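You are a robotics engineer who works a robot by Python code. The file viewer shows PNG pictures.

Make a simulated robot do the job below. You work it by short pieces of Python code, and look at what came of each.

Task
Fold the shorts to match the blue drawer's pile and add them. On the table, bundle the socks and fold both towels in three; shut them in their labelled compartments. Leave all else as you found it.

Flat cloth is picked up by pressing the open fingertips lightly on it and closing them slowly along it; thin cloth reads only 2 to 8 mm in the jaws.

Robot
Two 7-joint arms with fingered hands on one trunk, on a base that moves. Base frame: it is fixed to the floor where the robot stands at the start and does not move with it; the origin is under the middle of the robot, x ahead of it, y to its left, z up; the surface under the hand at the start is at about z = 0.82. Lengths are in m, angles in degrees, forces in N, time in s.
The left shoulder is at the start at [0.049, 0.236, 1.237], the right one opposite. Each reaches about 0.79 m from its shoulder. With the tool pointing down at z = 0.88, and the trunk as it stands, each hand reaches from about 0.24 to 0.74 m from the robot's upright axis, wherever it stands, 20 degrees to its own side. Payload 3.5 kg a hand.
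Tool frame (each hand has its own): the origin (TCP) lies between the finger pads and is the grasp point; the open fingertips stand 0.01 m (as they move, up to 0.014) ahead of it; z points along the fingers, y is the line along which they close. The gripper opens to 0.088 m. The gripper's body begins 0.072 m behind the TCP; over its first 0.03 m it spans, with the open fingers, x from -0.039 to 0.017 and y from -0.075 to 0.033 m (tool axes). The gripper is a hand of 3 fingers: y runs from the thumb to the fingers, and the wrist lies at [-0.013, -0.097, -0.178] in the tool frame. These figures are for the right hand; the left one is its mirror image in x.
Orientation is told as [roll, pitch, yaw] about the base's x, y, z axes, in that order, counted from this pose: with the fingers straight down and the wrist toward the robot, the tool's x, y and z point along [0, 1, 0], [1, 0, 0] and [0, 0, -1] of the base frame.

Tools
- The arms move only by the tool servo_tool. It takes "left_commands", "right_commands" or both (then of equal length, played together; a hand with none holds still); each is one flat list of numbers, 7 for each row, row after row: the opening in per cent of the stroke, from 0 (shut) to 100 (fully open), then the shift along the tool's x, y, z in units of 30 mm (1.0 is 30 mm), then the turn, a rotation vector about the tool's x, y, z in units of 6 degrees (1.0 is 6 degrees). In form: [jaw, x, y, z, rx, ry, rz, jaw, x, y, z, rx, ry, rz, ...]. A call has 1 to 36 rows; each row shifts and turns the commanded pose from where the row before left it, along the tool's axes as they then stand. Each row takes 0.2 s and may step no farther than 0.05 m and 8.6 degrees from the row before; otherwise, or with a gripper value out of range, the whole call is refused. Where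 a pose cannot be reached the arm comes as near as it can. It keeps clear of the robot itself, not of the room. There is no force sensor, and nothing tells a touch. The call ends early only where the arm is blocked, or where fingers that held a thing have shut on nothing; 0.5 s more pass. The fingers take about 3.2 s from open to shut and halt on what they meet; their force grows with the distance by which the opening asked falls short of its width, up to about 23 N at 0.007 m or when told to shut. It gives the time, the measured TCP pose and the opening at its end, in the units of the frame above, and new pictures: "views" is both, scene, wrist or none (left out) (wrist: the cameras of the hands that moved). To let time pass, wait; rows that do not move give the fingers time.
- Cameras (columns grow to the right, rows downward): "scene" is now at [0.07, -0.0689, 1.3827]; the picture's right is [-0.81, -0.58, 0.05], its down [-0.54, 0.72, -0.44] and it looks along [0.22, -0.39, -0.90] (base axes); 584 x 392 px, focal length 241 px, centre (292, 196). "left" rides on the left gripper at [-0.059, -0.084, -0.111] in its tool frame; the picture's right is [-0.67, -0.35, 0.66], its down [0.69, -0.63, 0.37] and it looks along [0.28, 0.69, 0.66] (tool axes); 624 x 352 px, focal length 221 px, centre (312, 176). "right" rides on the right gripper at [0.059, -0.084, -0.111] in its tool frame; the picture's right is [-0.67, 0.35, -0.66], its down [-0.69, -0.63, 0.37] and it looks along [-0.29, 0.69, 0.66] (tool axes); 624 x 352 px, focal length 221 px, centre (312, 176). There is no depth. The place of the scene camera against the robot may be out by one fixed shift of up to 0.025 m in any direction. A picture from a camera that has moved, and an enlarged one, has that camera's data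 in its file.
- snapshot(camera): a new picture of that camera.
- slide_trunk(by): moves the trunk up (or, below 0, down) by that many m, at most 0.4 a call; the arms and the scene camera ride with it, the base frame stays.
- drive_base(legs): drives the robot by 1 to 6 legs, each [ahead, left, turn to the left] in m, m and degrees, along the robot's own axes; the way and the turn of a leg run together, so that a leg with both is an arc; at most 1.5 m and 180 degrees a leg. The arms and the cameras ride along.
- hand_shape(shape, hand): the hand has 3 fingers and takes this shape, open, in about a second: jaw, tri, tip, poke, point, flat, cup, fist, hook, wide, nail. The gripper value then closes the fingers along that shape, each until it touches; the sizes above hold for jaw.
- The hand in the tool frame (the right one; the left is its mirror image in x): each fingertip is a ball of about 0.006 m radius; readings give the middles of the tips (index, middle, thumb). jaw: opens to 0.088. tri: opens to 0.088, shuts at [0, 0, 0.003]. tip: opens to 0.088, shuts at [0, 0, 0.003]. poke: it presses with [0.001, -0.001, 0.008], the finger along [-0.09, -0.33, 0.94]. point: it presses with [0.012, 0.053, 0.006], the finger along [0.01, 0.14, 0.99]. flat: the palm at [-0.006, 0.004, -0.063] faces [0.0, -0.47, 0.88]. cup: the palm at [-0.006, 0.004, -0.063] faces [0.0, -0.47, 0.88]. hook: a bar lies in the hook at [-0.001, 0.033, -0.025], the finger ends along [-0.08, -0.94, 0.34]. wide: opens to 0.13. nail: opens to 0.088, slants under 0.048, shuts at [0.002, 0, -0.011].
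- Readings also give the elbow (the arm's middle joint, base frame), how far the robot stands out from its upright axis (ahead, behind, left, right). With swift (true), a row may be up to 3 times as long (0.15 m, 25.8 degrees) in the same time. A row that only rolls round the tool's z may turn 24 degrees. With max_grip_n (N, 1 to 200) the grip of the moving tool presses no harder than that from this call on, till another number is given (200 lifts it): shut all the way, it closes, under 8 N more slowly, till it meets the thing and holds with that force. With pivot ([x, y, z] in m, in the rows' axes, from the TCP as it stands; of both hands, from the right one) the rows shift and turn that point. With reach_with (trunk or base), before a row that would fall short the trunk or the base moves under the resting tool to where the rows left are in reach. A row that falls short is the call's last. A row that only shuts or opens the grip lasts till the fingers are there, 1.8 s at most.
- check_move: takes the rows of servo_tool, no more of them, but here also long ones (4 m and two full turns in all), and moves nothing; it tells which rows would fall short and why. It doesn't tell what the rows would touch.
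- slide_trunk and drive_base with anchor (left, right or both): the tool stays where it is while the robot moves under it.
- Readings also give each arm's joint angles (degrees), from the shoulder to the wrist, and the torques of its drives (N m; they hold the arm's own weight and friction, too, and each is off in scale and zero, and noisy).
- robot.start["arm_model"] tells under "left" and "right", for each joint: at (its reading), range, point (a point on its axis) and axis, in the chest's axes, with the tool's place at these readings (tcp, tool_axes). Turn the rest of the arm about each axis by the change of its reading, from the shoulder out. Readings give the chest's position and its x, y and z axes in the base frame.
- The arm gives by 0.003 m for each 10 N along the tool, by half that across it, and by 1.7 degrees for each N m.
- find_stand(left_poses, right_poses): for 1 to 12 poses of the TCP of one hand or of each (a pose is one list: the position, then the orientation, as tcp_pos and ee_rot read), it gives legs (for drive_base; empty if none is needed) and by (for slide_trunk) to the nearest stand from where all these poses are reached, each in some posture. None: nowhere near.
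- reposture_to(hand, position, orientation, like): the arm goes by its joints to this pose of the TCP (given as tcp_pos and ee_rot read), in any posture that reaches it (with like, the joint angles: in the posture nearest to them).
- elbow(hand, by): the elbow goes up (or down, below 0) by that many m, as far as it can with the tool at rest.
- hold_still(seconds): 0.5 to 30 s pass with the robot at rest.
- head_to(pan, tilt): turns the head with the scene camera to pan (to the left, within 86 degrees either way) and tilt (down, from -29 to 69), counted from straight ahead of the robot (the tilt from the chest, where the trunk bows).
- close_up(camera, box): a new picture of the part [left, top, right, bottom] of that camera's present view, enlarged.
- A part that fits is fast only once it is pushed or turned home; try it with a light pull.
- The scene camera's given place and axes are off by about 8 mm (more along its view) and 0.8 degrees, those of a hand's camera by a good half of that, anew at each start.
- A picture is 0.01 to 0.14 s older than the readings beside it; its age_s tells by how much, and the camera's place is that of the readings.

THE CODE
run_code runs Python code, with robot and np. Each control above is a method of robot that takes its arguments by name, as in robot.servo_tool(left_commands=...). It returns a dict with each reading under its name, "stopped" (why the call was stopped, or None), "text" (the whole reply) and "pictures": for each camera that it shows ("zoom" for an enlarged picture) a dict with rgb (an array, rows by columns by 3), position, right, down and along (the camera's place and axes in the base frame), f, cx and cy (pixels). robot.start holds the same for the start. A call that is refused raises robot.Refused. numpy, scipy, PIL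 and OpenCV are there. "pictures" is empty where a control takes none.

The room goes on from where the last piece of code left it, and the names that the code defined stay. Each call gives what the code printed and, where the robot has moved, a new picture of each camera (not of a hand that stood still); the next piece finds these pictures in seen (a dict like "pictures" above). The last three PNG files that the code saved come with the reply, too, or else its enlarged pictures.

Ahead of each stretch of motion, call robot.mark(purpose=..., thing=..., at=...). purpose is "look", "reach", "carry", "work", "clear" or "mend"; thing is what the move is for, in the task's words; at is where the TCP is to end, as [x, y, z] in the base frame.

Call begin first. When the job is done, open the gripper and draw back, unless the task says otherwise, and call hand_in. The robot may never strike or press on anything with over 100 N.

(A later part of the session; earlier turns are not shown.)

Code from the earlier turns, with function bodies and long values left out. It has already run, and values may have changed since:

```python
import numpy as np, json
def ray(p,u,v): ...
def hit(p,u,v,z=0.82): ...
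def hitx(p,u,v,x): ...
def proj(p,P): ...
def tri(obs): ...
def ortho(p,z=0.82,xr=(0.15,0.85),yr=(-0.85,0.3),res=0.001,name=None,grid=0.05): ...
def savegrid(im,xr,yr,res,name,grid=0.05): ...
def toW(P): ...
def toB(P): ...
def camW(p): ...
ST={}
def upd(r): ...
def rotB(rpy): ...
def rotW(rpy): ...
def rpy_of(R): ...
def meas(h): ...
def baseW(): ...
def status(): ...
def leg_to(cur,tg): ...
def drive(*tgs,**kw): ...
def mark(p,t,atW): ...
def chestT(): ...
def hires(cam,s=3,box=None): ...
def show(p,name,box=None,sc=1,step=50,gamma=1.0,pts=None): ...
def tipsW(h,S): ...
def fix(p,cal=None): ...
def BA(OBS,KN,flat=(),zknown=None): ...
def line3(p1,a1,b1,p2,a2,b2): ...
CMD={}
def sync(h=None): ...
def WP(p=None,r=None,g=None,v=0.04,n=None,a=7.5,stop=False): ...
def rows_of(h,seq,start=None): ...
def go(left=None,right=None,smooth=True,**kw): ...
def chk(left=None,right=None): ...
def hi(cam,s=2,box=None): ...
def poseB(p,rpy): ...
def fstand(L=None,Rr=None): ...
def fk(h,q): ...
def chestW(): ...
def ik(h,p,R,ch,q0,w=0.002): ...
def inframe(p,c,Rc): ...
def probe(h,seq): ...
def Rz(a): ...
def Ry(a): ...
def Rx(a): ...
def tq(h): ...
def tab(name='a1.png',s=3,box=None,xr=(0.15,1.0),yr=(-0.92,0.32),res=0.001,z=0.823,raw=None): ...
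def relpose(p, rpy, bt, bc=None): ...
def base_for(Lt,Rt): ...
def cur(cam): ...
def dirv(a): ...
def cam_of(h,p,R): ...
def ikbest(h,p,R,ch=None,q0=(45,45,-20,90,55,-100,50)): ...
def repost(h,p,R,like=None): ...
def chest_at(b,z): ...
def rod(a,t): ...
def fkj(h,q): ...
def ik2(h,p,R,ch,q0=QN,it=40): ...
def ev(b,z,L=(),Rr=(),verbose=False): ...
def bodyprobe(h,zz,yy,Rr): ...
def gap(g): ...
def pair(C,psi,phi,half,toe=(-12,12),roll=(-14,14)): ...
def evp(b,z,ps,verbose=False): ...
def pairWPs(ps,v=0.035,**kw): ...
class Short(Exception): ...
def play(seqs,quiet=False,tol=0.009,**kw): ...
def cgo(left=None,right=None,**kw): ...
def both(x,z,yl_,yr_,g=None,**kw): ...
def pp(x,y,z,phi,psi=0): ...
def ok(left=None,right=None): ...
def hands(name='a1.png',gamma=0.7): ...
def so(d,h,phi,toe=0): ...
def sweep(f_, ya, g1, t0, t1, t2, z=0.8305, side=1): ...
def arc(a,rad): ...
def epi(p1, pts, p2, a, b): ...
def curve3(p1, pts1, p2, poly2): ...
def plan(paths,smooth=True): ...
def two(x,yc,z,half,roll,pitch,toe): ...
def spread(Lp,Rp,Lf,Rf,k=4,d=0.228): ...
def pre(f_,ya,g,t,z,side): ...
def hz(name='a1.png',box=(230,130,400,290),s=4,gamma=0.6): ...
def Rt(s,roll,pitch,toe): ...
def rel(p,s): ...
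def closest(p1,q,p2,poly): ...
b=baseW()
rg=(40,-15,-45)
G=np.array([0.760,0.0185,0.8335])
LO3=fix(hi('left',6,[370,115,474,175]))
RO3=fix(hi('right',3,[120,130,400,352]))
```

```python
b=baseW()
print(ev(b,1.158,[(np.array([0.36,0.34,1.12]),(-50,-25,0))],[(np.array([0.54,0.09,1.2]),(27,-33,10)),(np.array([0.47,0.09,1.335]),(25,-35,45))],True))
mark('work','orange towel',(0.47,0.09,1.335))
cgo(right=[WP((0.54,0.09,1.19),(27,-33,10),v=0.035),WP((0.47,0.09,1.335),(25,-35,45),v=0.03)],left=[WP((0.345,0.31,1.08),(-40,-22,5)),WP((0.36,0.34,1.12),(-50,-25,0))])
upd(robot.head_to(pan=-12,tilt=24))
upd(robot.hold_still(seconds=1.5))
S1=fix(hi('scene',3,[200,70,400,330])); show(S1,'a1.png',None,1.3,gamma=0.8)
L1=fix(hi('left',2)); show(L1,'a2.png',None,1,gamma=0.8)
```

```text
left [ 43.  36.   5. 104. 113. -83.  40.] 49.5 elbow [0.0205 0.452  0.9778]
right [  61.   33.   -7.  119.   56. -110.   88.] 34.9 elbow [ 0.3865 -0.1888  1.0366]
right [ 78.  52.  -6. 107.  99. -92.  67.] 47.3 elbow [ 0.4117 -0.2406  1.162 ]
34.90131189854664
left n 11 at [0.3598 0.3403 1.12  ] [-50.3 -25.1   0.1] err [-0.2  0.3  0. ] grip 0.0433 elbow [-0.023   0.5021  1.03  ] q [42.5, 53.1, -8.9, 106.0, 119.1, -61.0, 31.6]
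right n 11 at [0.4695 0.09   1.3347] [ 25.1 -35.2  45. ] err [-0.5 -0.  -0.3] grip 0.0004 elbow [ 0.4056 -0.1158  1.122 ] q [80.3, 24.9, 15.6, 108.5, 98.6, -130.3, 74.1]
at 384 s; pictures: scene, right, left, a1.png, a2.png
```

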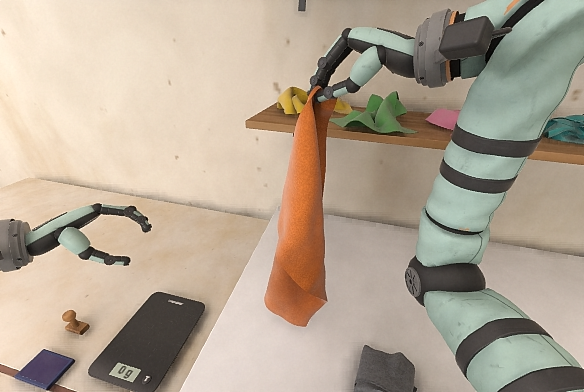

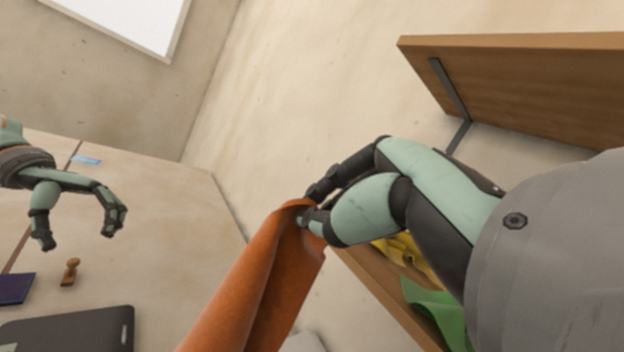

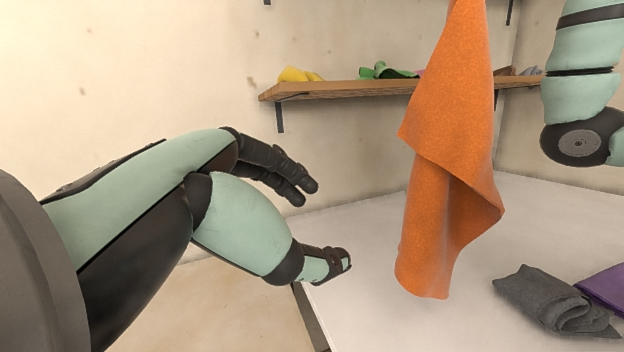

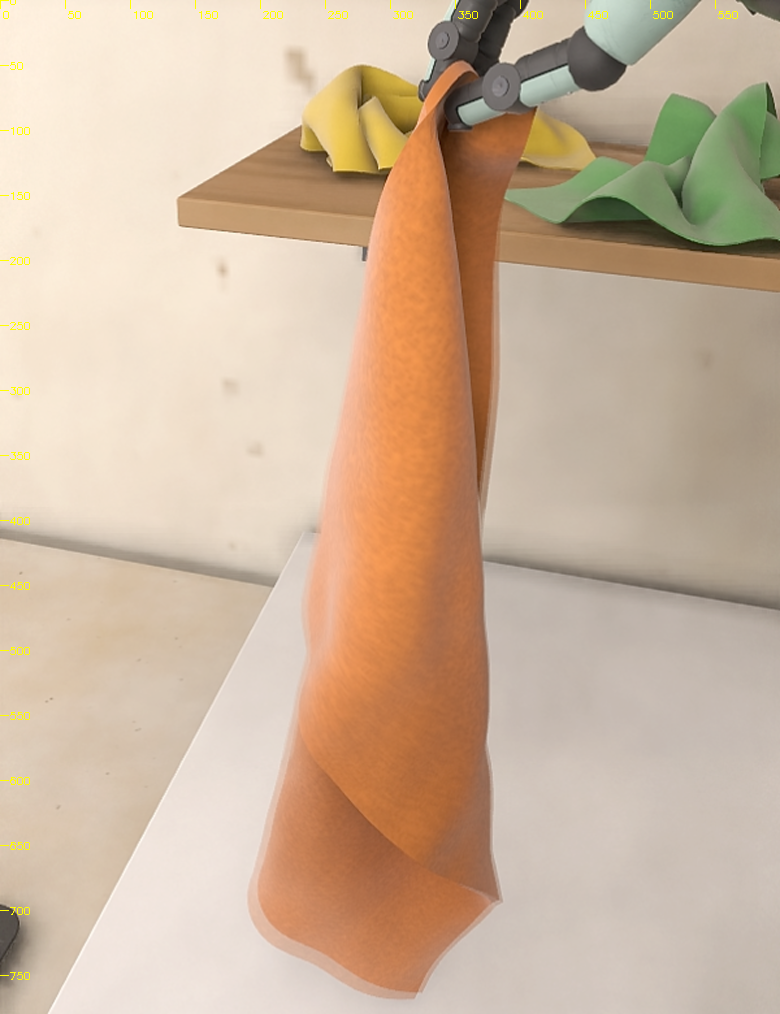

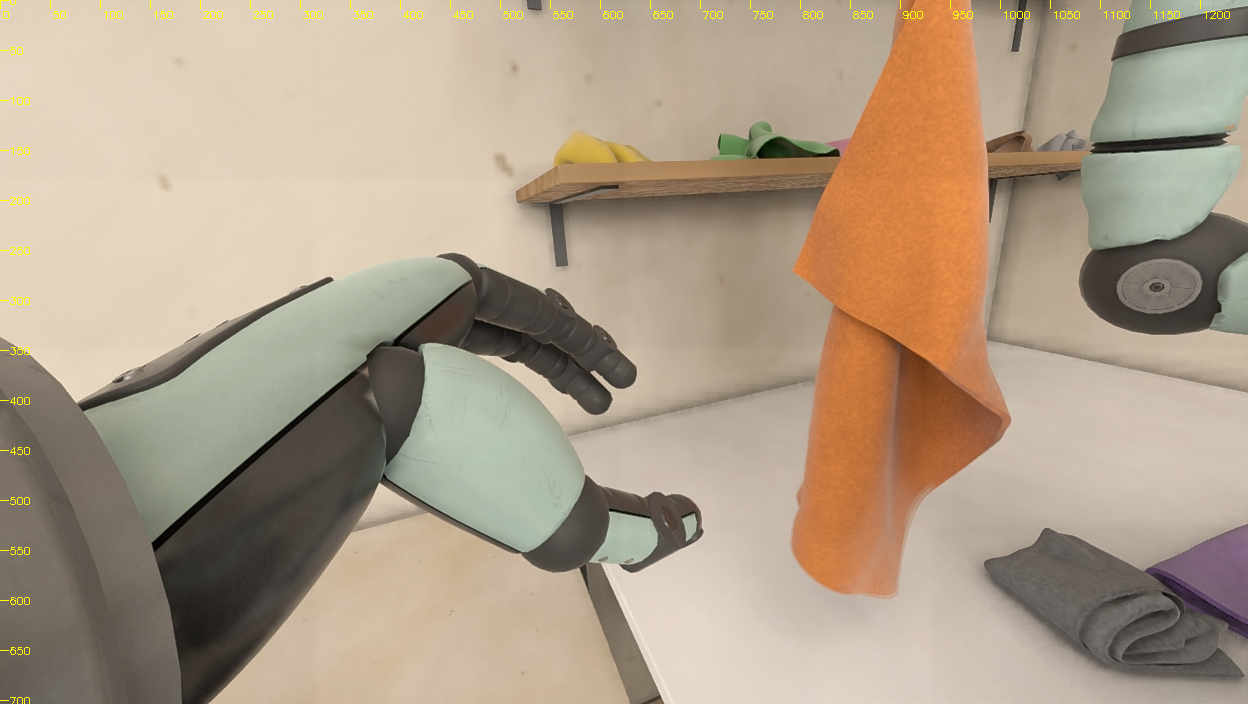

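```python
L1=fix(hi('left',4,[380,0,520,310])); show(L1,'a2.png',None,0.85,gamma=0.8)
S1=fix(hi('scene',4,[250,75,350,335])); show(S1,'a1.png',None,1,gamma=0.8)
Pg=meas('right')[0]
for z in (1.10,1.11,1.12,1.13,1.14):
    P=hit(L1,(795/2-380)*4,272/2*4,z); print(P,np.linalg.norm(P-Pg),proj(S1,P))
for P,r_ in [((0.42,0.17,1.33),(20,-35,95)),((0.42,0.17,1.33),(10,-35,100)),((0.40,0.12,1.33),(15,-35,105)),((0.38,0.14,1.33),(10,-30,110)),((0.38,0.14,1.33),(5,-40,110))]:
    print(P,r_,ev(b,1.158,(),[(np.array(P),r_)],True))
```

```text
[ 0.7385 -0.0564  1.1   ] 0.38576240708726023 [519.6829 422.801 ]
[ 0.6813 -0.0058  1.11  ] 0.32319841455011583 [443.9687 437.9875]
[0.624  0.0448 1.12  ] 0.2682892924564298 [355.8376 455.6645]
[0.5668 0.0954 1.13  ] 0.22666808897360707 [251.9623 476.4994]
[0.5095 0.146  1.14  ] 0.20653098921041738 [127.7099 501.4215]
right [  88.   29.   -1.   75.  131. -107.   28.] 32.8 elbow [ 0.4055 -0.1134  1.1663]
(0.42, 0.17, 1.33) (20, -35, 95) 32.8085988273954
right [  89.   29.   -2.   78.  128. -107.   24.] 35.5 elbow [ 0.4064 -0.1166  1.1693]
(0.42, 0.17, 1.33) (10, -35, 100) 35.506009491426795
right [  86.   32.    2.   81.  143. -115.   30.] 20.8 elbow [ 0.4103 -0.1354  1.1593]
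(0.4, 0.12, 1.33) (15, -35, 105) 20.84747422015522
right [  90.   31.   -3.   80.  143. -117.   30.] 20.9 elbow [ 0.4075 -0.1216  1.1785]
(0.38, 0.14, 1.33) (10, -30, 110) 20.89989782415958
right [  83.   31.    1.   89.  135. -104.   22.] 29.4 elbow [ 0.4089 -0.1337  1.1433]
(0.38, 0.14, 1.33) (5, -40, 110) 29.38325953973427
at 386 s; pictures: a2.png, a1.png
```

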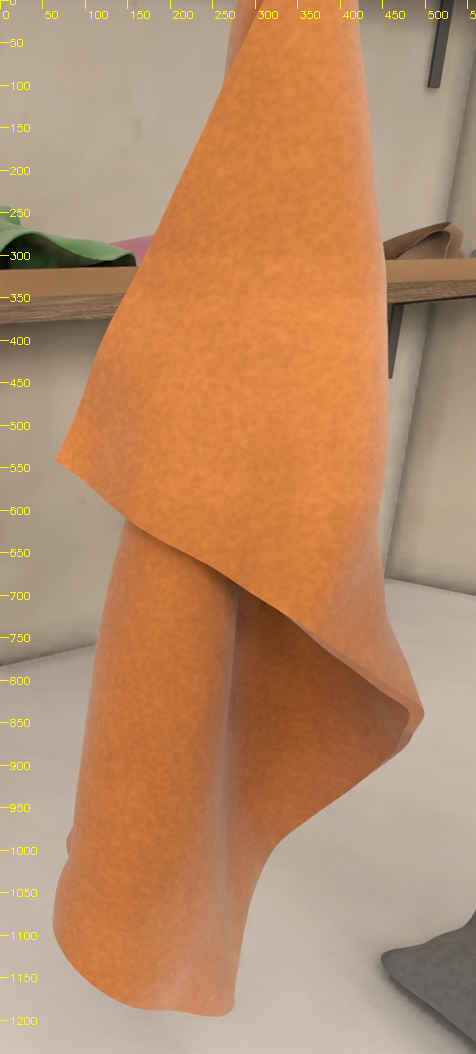

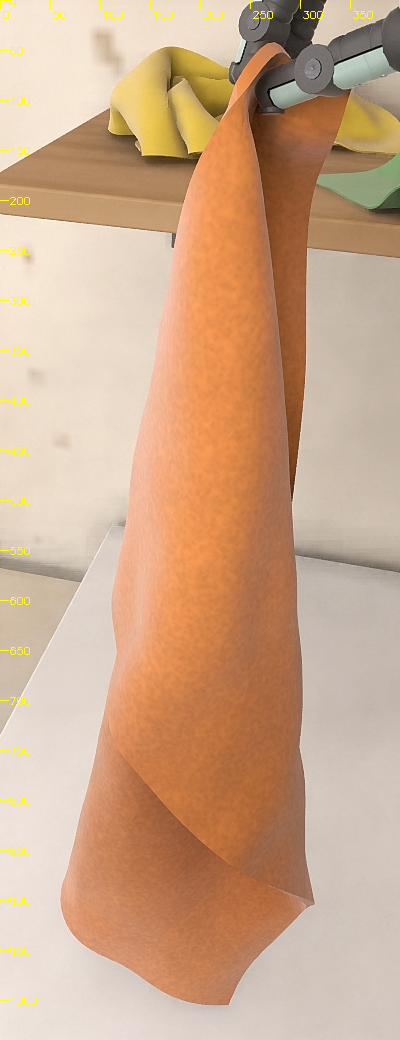

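```python
for P,r_ in [((0.38,0.16,1.33),(10,-40,118)),((0.36,0.16,1.33),(15,-40,118)),((0.36,0.14,1.33),(15,-45,120)),((0.34,0.14,1.33),(15,-45,125)),((0.36,0.18,1.33),(15,-45,125))]:
    print(P,r_,round(ev(b,1.158,(),[(np.array(P),r_)],True),1))
for r_ in [(-55,0,-40),(-55,-15,-30),(-55,0,-20),(-50,-20,-40)]:
    print(r_,round(ev(b,1.158,[(np.array((0.39,0.225,1.13)),r_)],(),True),1))
```

```text
right [  88.   22.    5.   75.  143. -118.   22.] 20.8 elbow [ 0.3964 -0.0863  1.1551]
(0.38, 0.16, 1.33) (10, -40, 118) 20.8
right [  88.   21.    5.   77.  146. -118.   26.] 18.2 elbow [ 0.3935 -0.0795  1.1506]
(0.36, 0.16, 1.33) (15, -40, 118) 18.2
right [  84.   20.    8.   80.  149. -117.   25.] 15.5 elbow [ 0.394  -0.0858  1.1319]
(0.36, 0.14, 1.33) (15, -45, 120) 15.5
right [  85.   18.    7.   80.  152. -118.   26.] 11.8 elbow [ 0.3901 -0.0762  1.1311]
(0.34, 0.14, 1.33) (15, -45, 125) 11.8
right [  90.   14.   10.   68.  148. -123.   22.] 15.7 elbow [ 0.3787 -0.0477  1.1518]
(0.36, 0.18, 1.33) (15, -45, 125) 15.7
left [  75.   23.  -12.   64.  148. -128.   55.] 15.6 elbow [0.1634 0.389  1.0821]
(-55, 0, -40) 15.6
left [  63.   24.   -7.   80.  135. -106.   42.] 28.7 elbow [0.1289 0.4032 1.03  ]
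(-55, -15, -30) 28.7
left [  66.   31.  -15.   85.  130. -102.   59.] 34.0 elbow [0.12   0.4292 1.0533]
(-55, 0, -20) 34.0
left [  67.   20.   -4.   73.  141. -117.   36.] 23.1 elbow [0.1464 0.3859 1.0391]
(-50, -20, -40) 23.1
at 386 s; pictures: none, as the robot has not moved
```

```python
mark('work','orange towel',(0.39,0.15,1.33))
cgo(right=[WP((0.43,0.12,1.335),(18,-37,82),v=0.025,a=6),WP((0.39,0.15,1.33),(12,-40,116),v=0.02,a=5)],
    left=[WP((0.39,0.36,1.14),(-52,-20,-10)),WP((0.43,0.365,1.16),(-55,-15,-25),50)])
upd(robot.hold_still(seconds=2.5))
S1=fix(hi('scene',3,[130,50,400,360])); show(S1,'a1.png',None,1.1,gamma=0.8)
L1=fix(hi('left',2)); show(L1,'a2.png',None,1,gamma=0.8)
```

```text
left n 13 at [0.4295 0.3653 1.1613] [-54.9 -15.  -25. ] err [-0.5  0.3  1.3] grip 0.0433 elbow [0.1322 0.4476 1.135 ] q [79.1, 37.9, -18.1, 44.8, 155.2, -113.8, 26.3]
right n 13 at [0.3888 0.1501 1.3303] [ 11.7 -40.  116.3] err [-1.2  0.1  0.3] grip 0.0006 elbow [ 0.3849 -0.052   1.15  ] q [88.6, 14.2, 18.4, 77.1, 143.0, -134.8, 36.3]
at 394 s; pictures: scene, right, left, a1.png, a2.png
```

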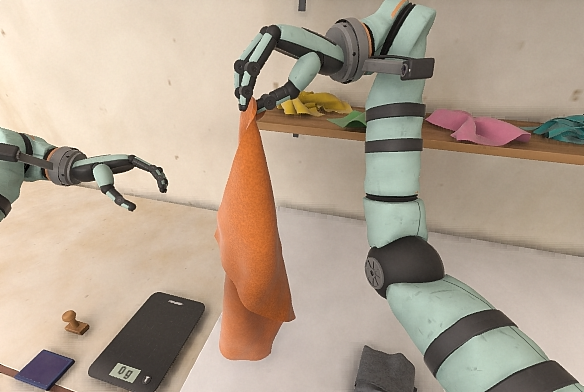

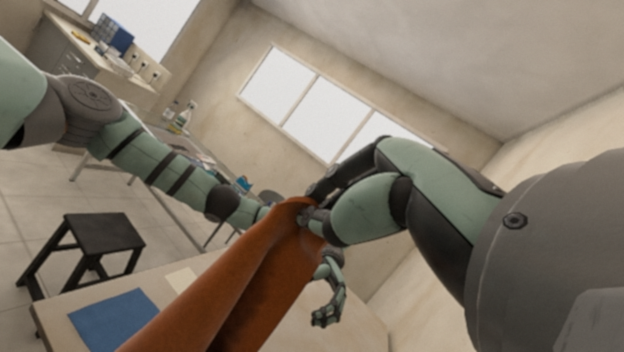

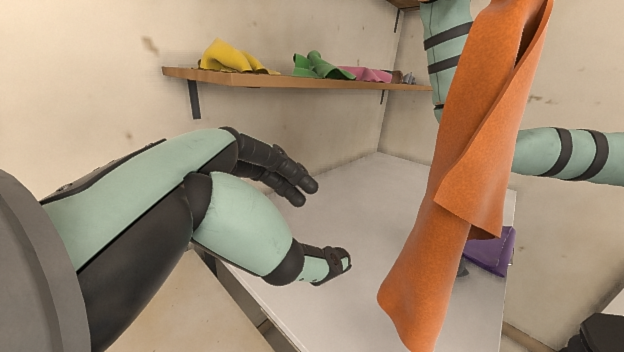

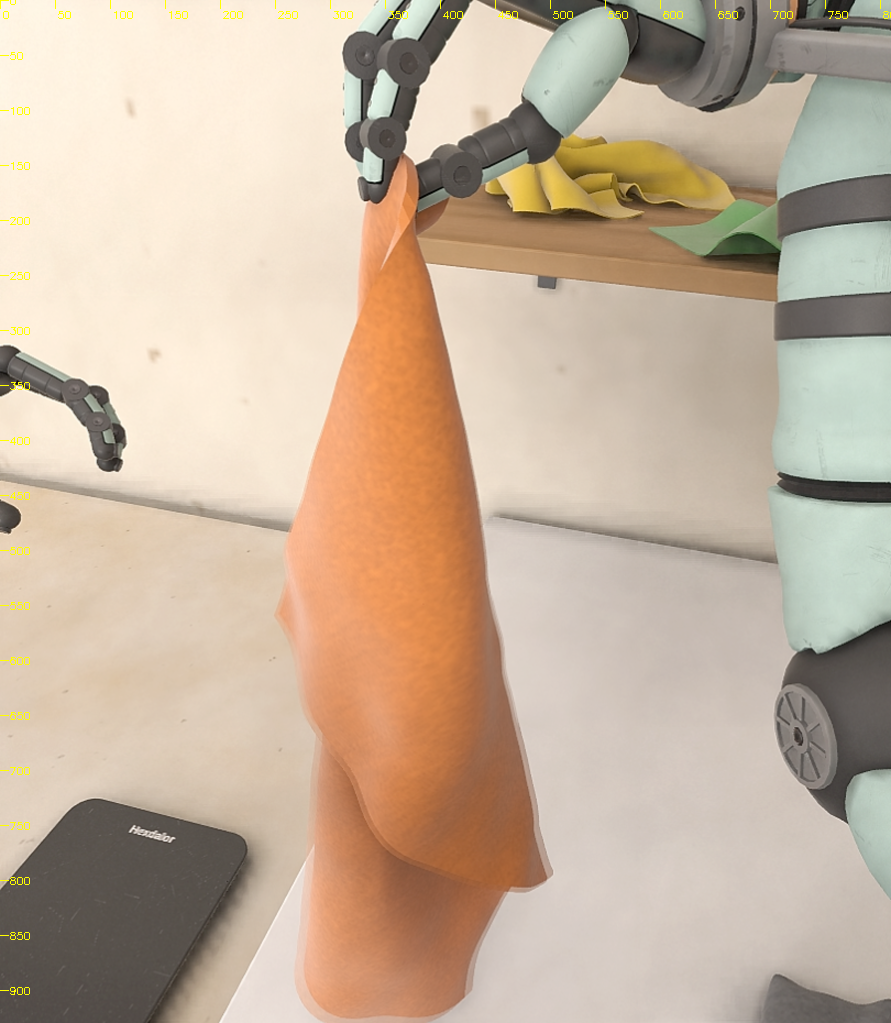

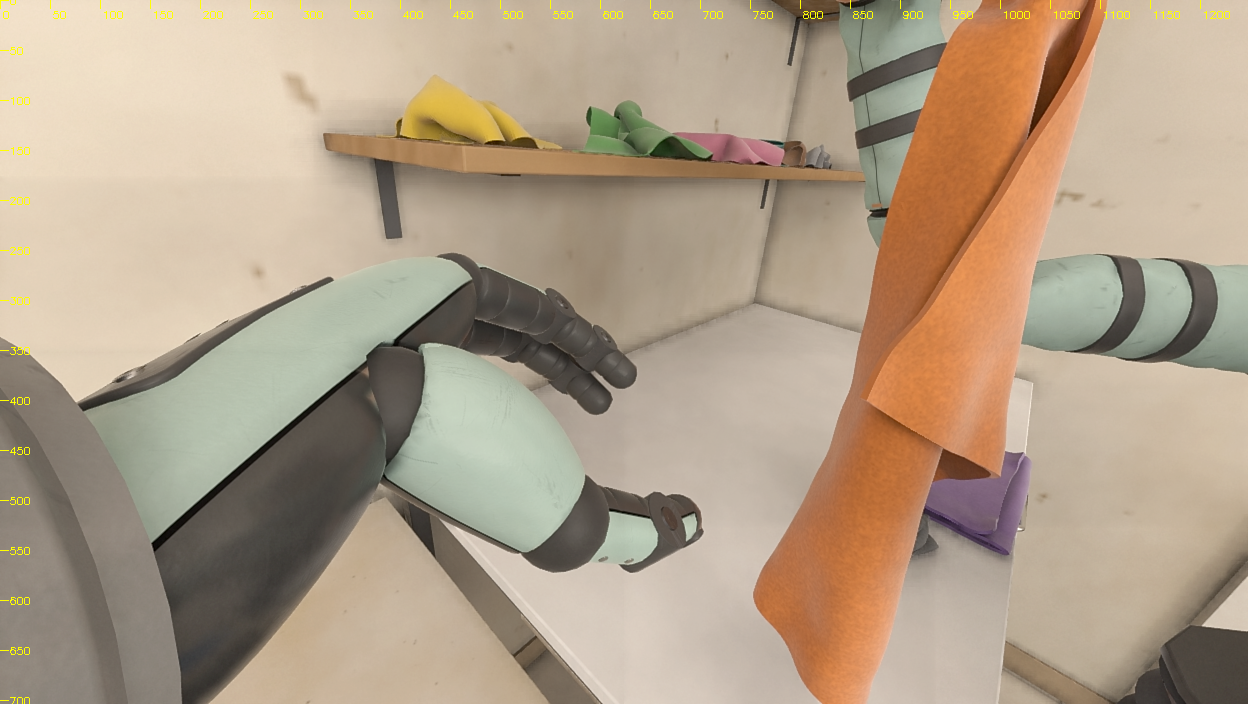

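```python
S1=fix(hi('scene',6,[195,190,290,320])); show(S1,'a1.png',None,1.3,gamma=0.9)
L1=fix(hi('left',6,[420,120,520,250])); show(L1,'a2.png',None,1.3,gamma=0.9)
```

```text
at 394 s; pictures: a1.png, a2.png
```

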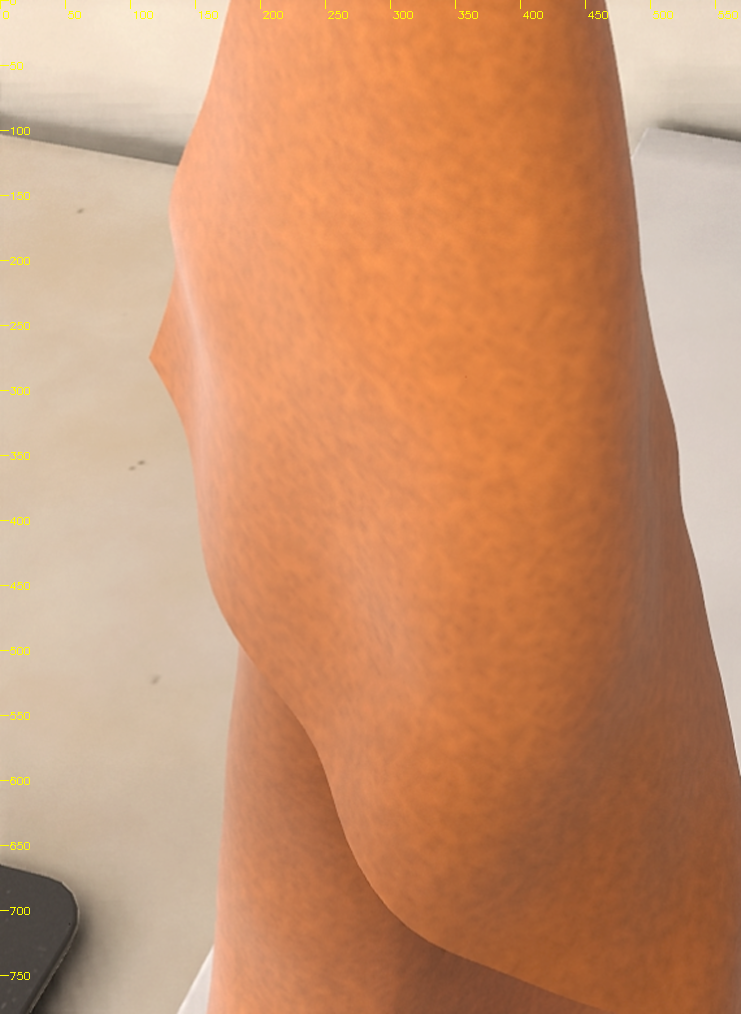

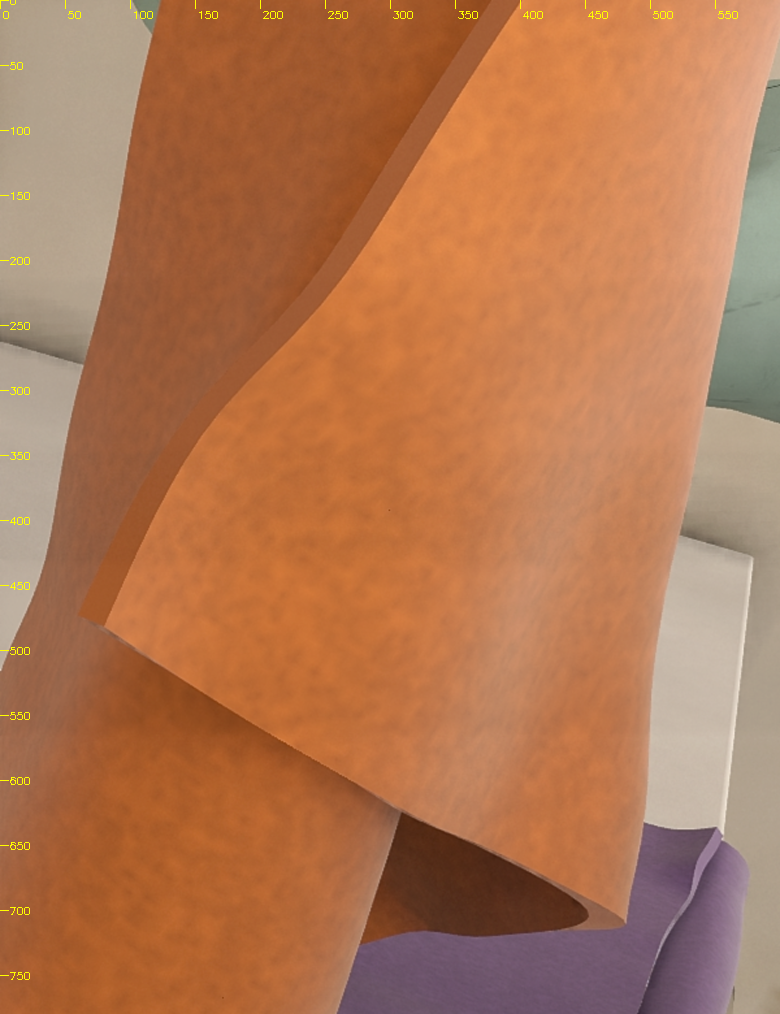

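```python
C_,_=tri([(S1,115,275),(L1,80,481)]);print('C',C_,_,np.linalg.norm(C_-meas('right')[0]))
ac=curve3(L1,[(105,428),(135,370),(165,320)],S1,[(115,275),(128,235),(137,198),(140,150)]);print(np.round([c for c in ac if c is not None],3))
cd=curve3(L1,[(130,513),(200,558),(300,620),(380,660)],S1,[(115,275),(140,322),(150,380),(160,450),(190,505),(240,570),(275,670),(330,725)]);print(np.round([c for c in cd if c is not None],3))
e1=ac[1]-C_; e1/=np.linalg.norm(e1); e2=cd[1]-C_; e2/=np.linalg.norm(e2); n_=np.cross(e1,e2); print(e1,e2,np.degrees(np.arccos(e1@e2)),n_/np.linalg.norm(n_))
Gp=C_+0.016*e1+0.016*e2
for r_ in [(-60,-3,-35),(-60,-10,-30),(-55,-10,-25),(-65,-15,-30)]:
    print(r_,np.round(rotW(r_)[:,2],2),round(ev(b,1.158,[(Gp,r_)],(),True),1))
```

```text
C [0.3913 0.2203 1.1348] [array([ 0.5, -1.2]), array([0.9, 1.6])] 0.20767159889777656
[[0.391 0.217 1.144]
 [0.39  0.213 1.155]
 [0.389 0.209 1.164]]
[[0.384 0.211 1.128]
 [0.372 0.203 1.121]
 [0.355 0.189 1.11 ]
 [0.342 0.166 1.096]]
[-0.053  -0.3596  0.9316] [-0.6444 -0.5992 -0.4751] 101.12882744079928 [ 0.743  -0.6375 -0.2038]
left [  69.   23.  -11.   74.  144. -117.   57.] 20.5 elbow [0.1501 0.3932 1.056 ]
(-60, -3, -35) [-0.48 -0.72 -0.5 ] 20.5
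left [  64.   24.   -9.   82.  137. -106.   50.] 26.9 elbow [0.1334 0.4    1.0334]
(-60, -10, -30) [-0.36 -0.79 -0.49] 26.9
left [ 63.  28. -12.  89. 130. -99.  51.] 34.0 elbow [0.1213 0.4165 1.0357]
(-55, -10, -25) [-0.26 -0.78 -0.56] 34.0
left [  62.   20.   -5.   81.  138. -106.   47.] 25.7 elbow [0.1326 0.3849 1.0151]
(-65, -15, -30) [-0.36 -0.84 -0.41] 25.7
at 394 s; pictures: none, as the robot has not moved
```

```python
rr=(-60,-5,-34); Rg=rotW(rr); Gp=C_+0.017*e1+0.017*e2-0.002*Rg[:,1]-0.002*Rg[:,2]; print(Gp)
mark('reach','orange towel',Gp)
cgo(left=[WP(Gp-0.055*Rg[:,2],rr,44,v=0.035),WP(Gp,rr,34,v=0.018,stop=True)])
L1=fix(hi('left',3,[220,100,440,330])); show(L1,'a2.png',None,1.2,gamma=0.8)
S1=fix(hi('scene',6,[165,180,270,290])); show(S1,'a1.png',None,1.3,gamma=0.9)
```

```text
[0.3787 0.2066 1.1433]
left n 8 at [0.3783 0.2068 1.1437] [-60.1  -5.  -33.9] err [-0.4  0.2  0.4] grip 0.0311 elbow [0.1335 0.4241 1.068 ] q [68.8, 30.0, -19.7, 78.8, 146.2, -103.5, 48.5]
at 397 s; pictures: scene, left, a2.png, a1.png
```

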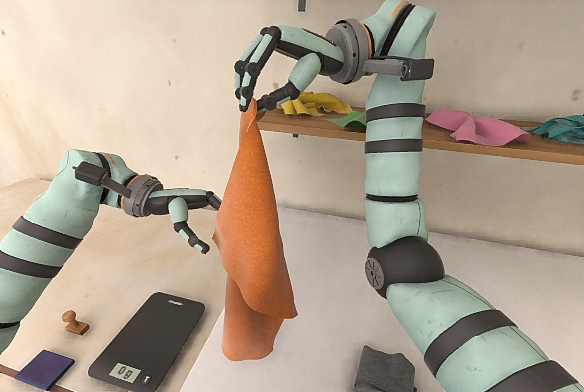

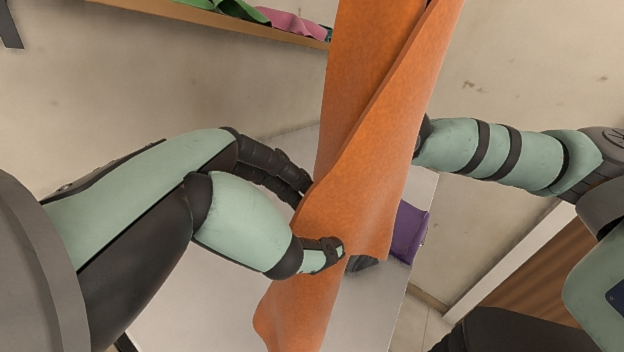

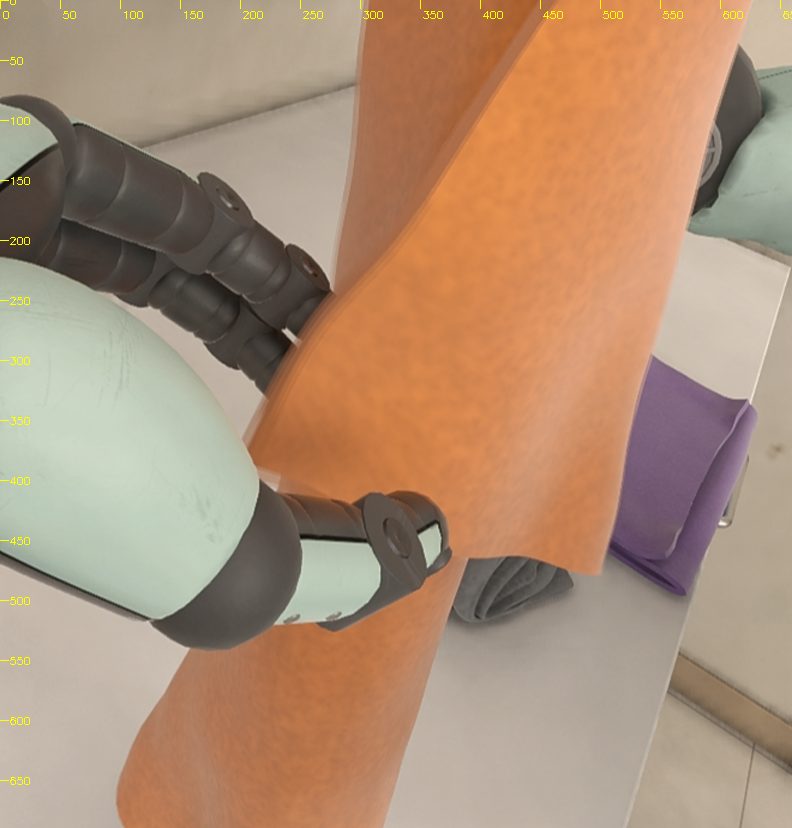

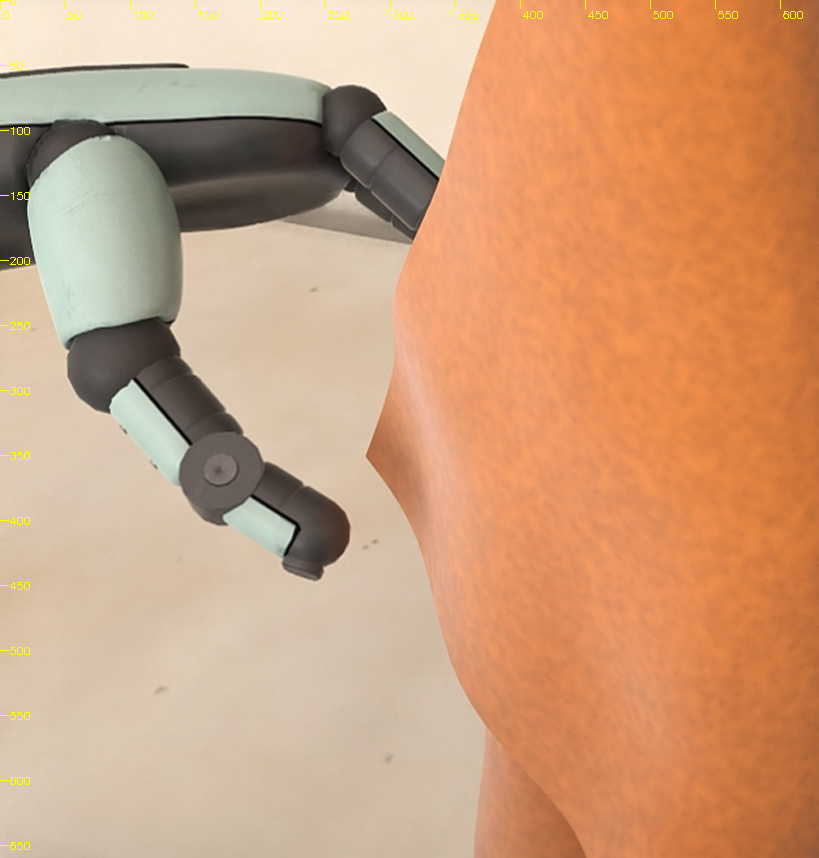

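```python
go(left=[WP(Gp+0.001*Rg[:,1],None,0,n=6),WP(n=2)])
b=baseW(); bt=np.array([-0.18,0.07,0.0])
fin0=two(0.40,0.12,1.275,0.0985,25,-30,10); fin=[relpose(p,R,bt) for p,R in fin0]
ps=spread(CMD['left'],CMD['right'],*fin,k=5,d=0.19)
for p in ps: print(p[0][0],p[1][0],round(ev(b,1.158,[p[0]],()),1),round(ev(b,1.158,(),[p[1]]),1))
hz();
```

```text
left n 8 at [0.3794 0.206  1.1437] [-60.1  -5.  -33.9] err [-0.2 -0.1  0.3] grip 0.0063 elbow [0.1338 0.4231 1.068 ] q [68.9, 29.9, -19.8, 78.5, 146.1, -103.5, 48.5]
[0.3845 0.245  1.1679] [0.4145 0.1505 1.33  ] 29.7 31.7
[0.3902 0.2816 1.1953] [0.4381 0.1535 1.3272] 39.6 45.4
[0.3975 0.3139 1.2269] [0.4601 0.1606 1.32  ] 50.6 59.7
[0.4069 0.3413 1.251 ] [0.4801 0.1727 1.299 ] 55.8 55.8
[0.4172 0.3663 1.275 ] [0.4992 0.1872 1.275 ] 52.5 54.1
at 401 s; pictures: scene, left, a1.png
```

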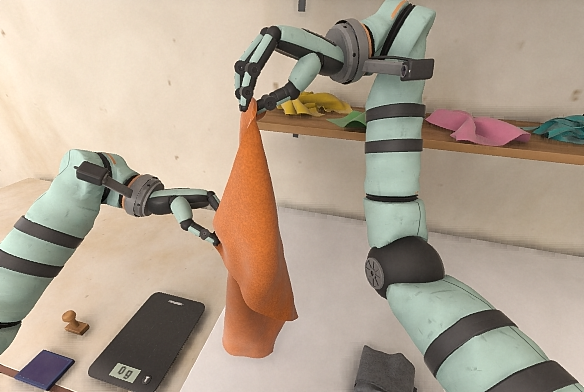

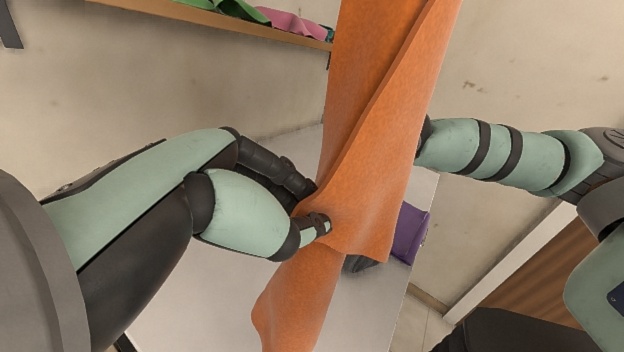

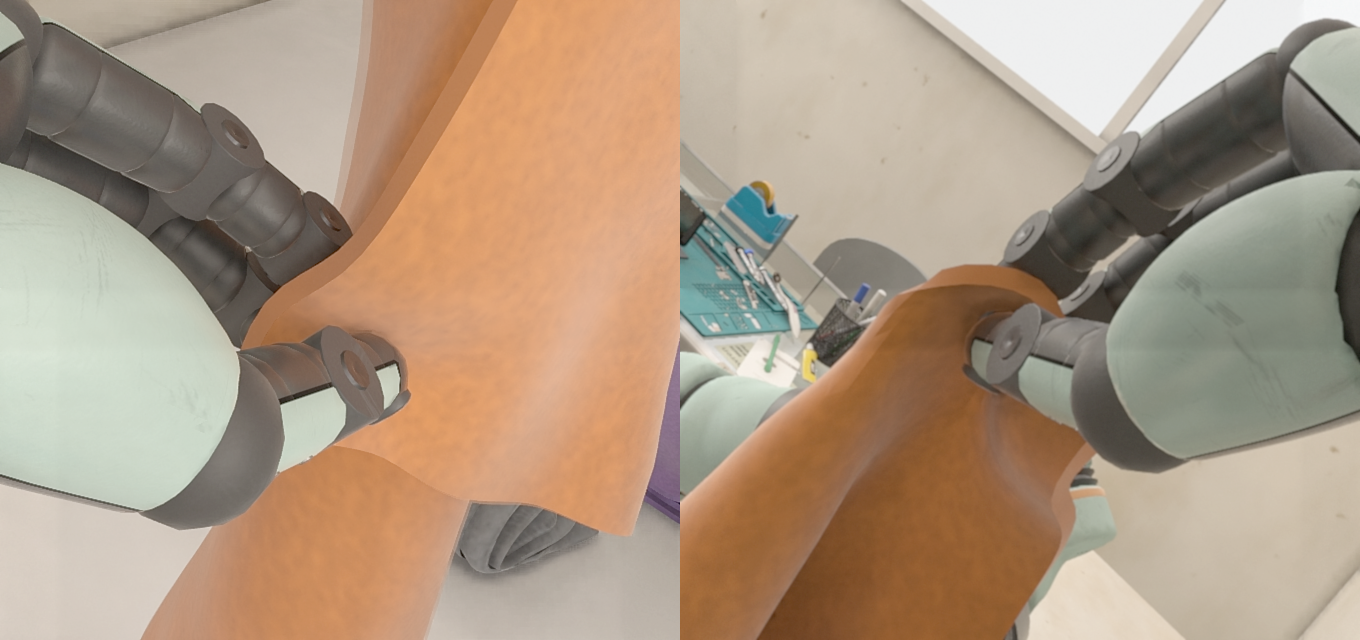

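```python
fin0=two(0.40,0.12,1.275,0.0975,21,-30,10); fin=[relpose(p,R,bt) for p,R in fin0]
ps=spread(CMD['left'],CMD['right'],*fin,k=5,d=0.188)
mark('work','orange towel',fin[1][0])
cgo(**pairWPs(ps,v=0.03,a=7))
mark('carry','orange towel',fin0[1][0])
r=drive(bt); sync(); status()
S1=fix(hi('scene',3,[150,40,400,360])); show(S1,'a1.png',None,1.1,gamma=0.8)
```

```text
left n 15 at [0.4167 0.3655 1.2756] [-15.3 -29.6  13.2] err [-1.   0.2  0.6] grip 0.0053 elbow [0.078  0.4928 1.164 ] q [78.8, 52.5, -17.7, 103.9, 86.0, -95.0, 71.4]
right n 15 at [0.4983 0.1878 1.2756] [ 15.1 -29.8  36. ] err [-0.5 -0.3  0.6] grip 0.0004 elbow [ 0.3779 -0.0529  1.104 ] q [80.6, 12.7, 1.2, 101.8, 66.0, -125.4, 70.1]
t 407.1 stopped None baseW [-0.1798  0.0743  0.2   ] chestW [-0.1669  0.0734  1.1592] trunk [-0.236, 0.219] out [0.61, 0.26, 0.48, 0.3]
left [0.3965 0.2187 1.2757] [-15.4 -29.6 -11.4] grip 0.0053 elbow [0.1412 0.475  1.164 ] q [78.7, 52.5, -17.6, 103.8, 86.0, -94.9, 71.2]
right [0.3964 0.0233 1.2755] [ 15.2 -29.7  11.5] grip 0.0004 elbow [ 0.1866 -0.1454  1.104 ] q [80.6, 12.7, 1.3, 101.6, 66.1, -125.3, 70.0]
at 408 s; pictures: scene, right, left, a1.png
```

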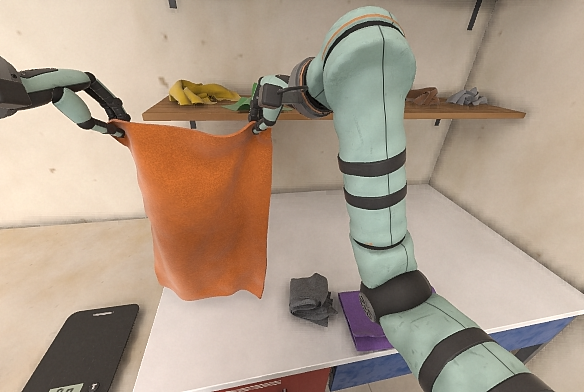

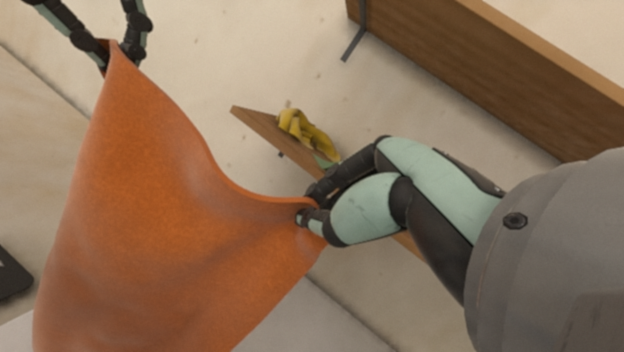

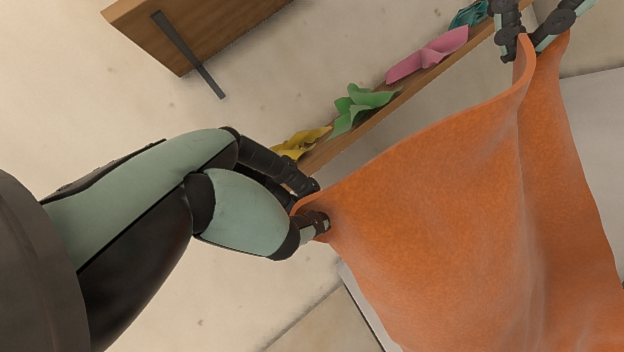

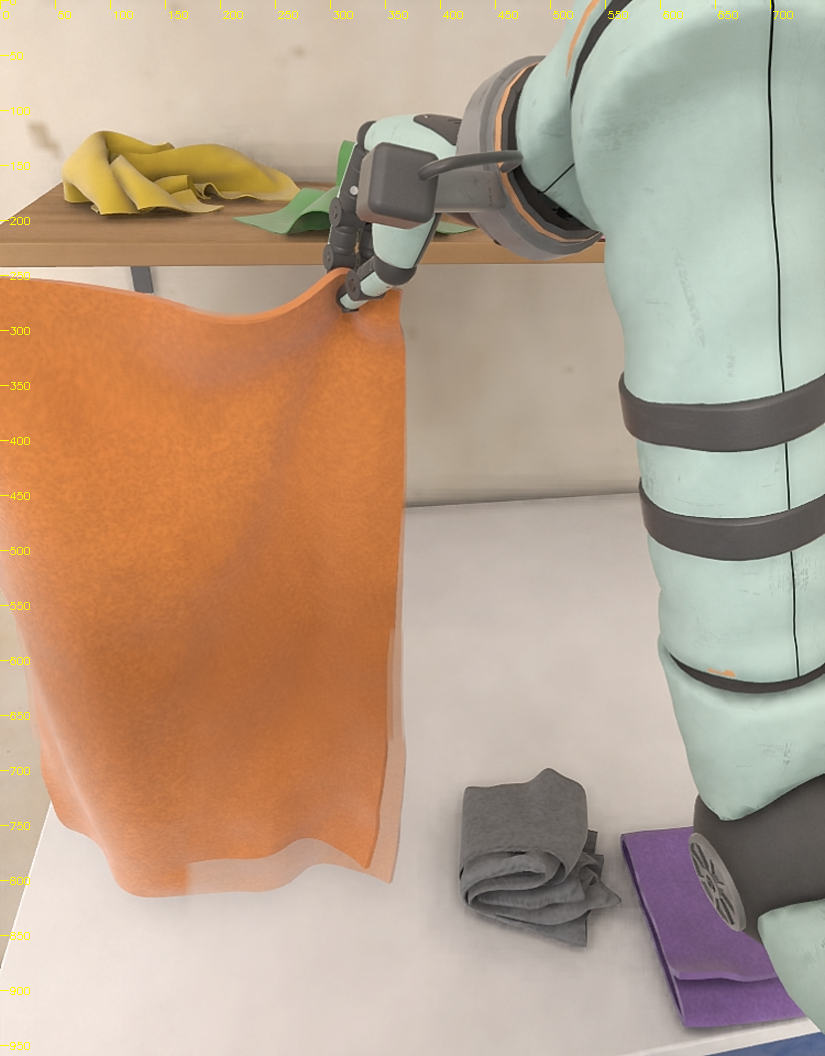

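```python
upd(robot.hold_still(seconds=1.5))
S1=fix(hi('scene',6,[95,95,290,170])); show(S1,'a1.png',None,1.1,gamma=0.9)
L1=fix(hi('left',3,[270,10,600,270])); show(L1,'a2.png',None,1.1,gamma=0.9)
R1=fix(hi('right',3,[60,10,390,280])); show(R1,'a3.png',None,1.1,gamma=0.9)
```

```text
at 413 s; pictures: scene, a1.png, a2.png, a3.png
```

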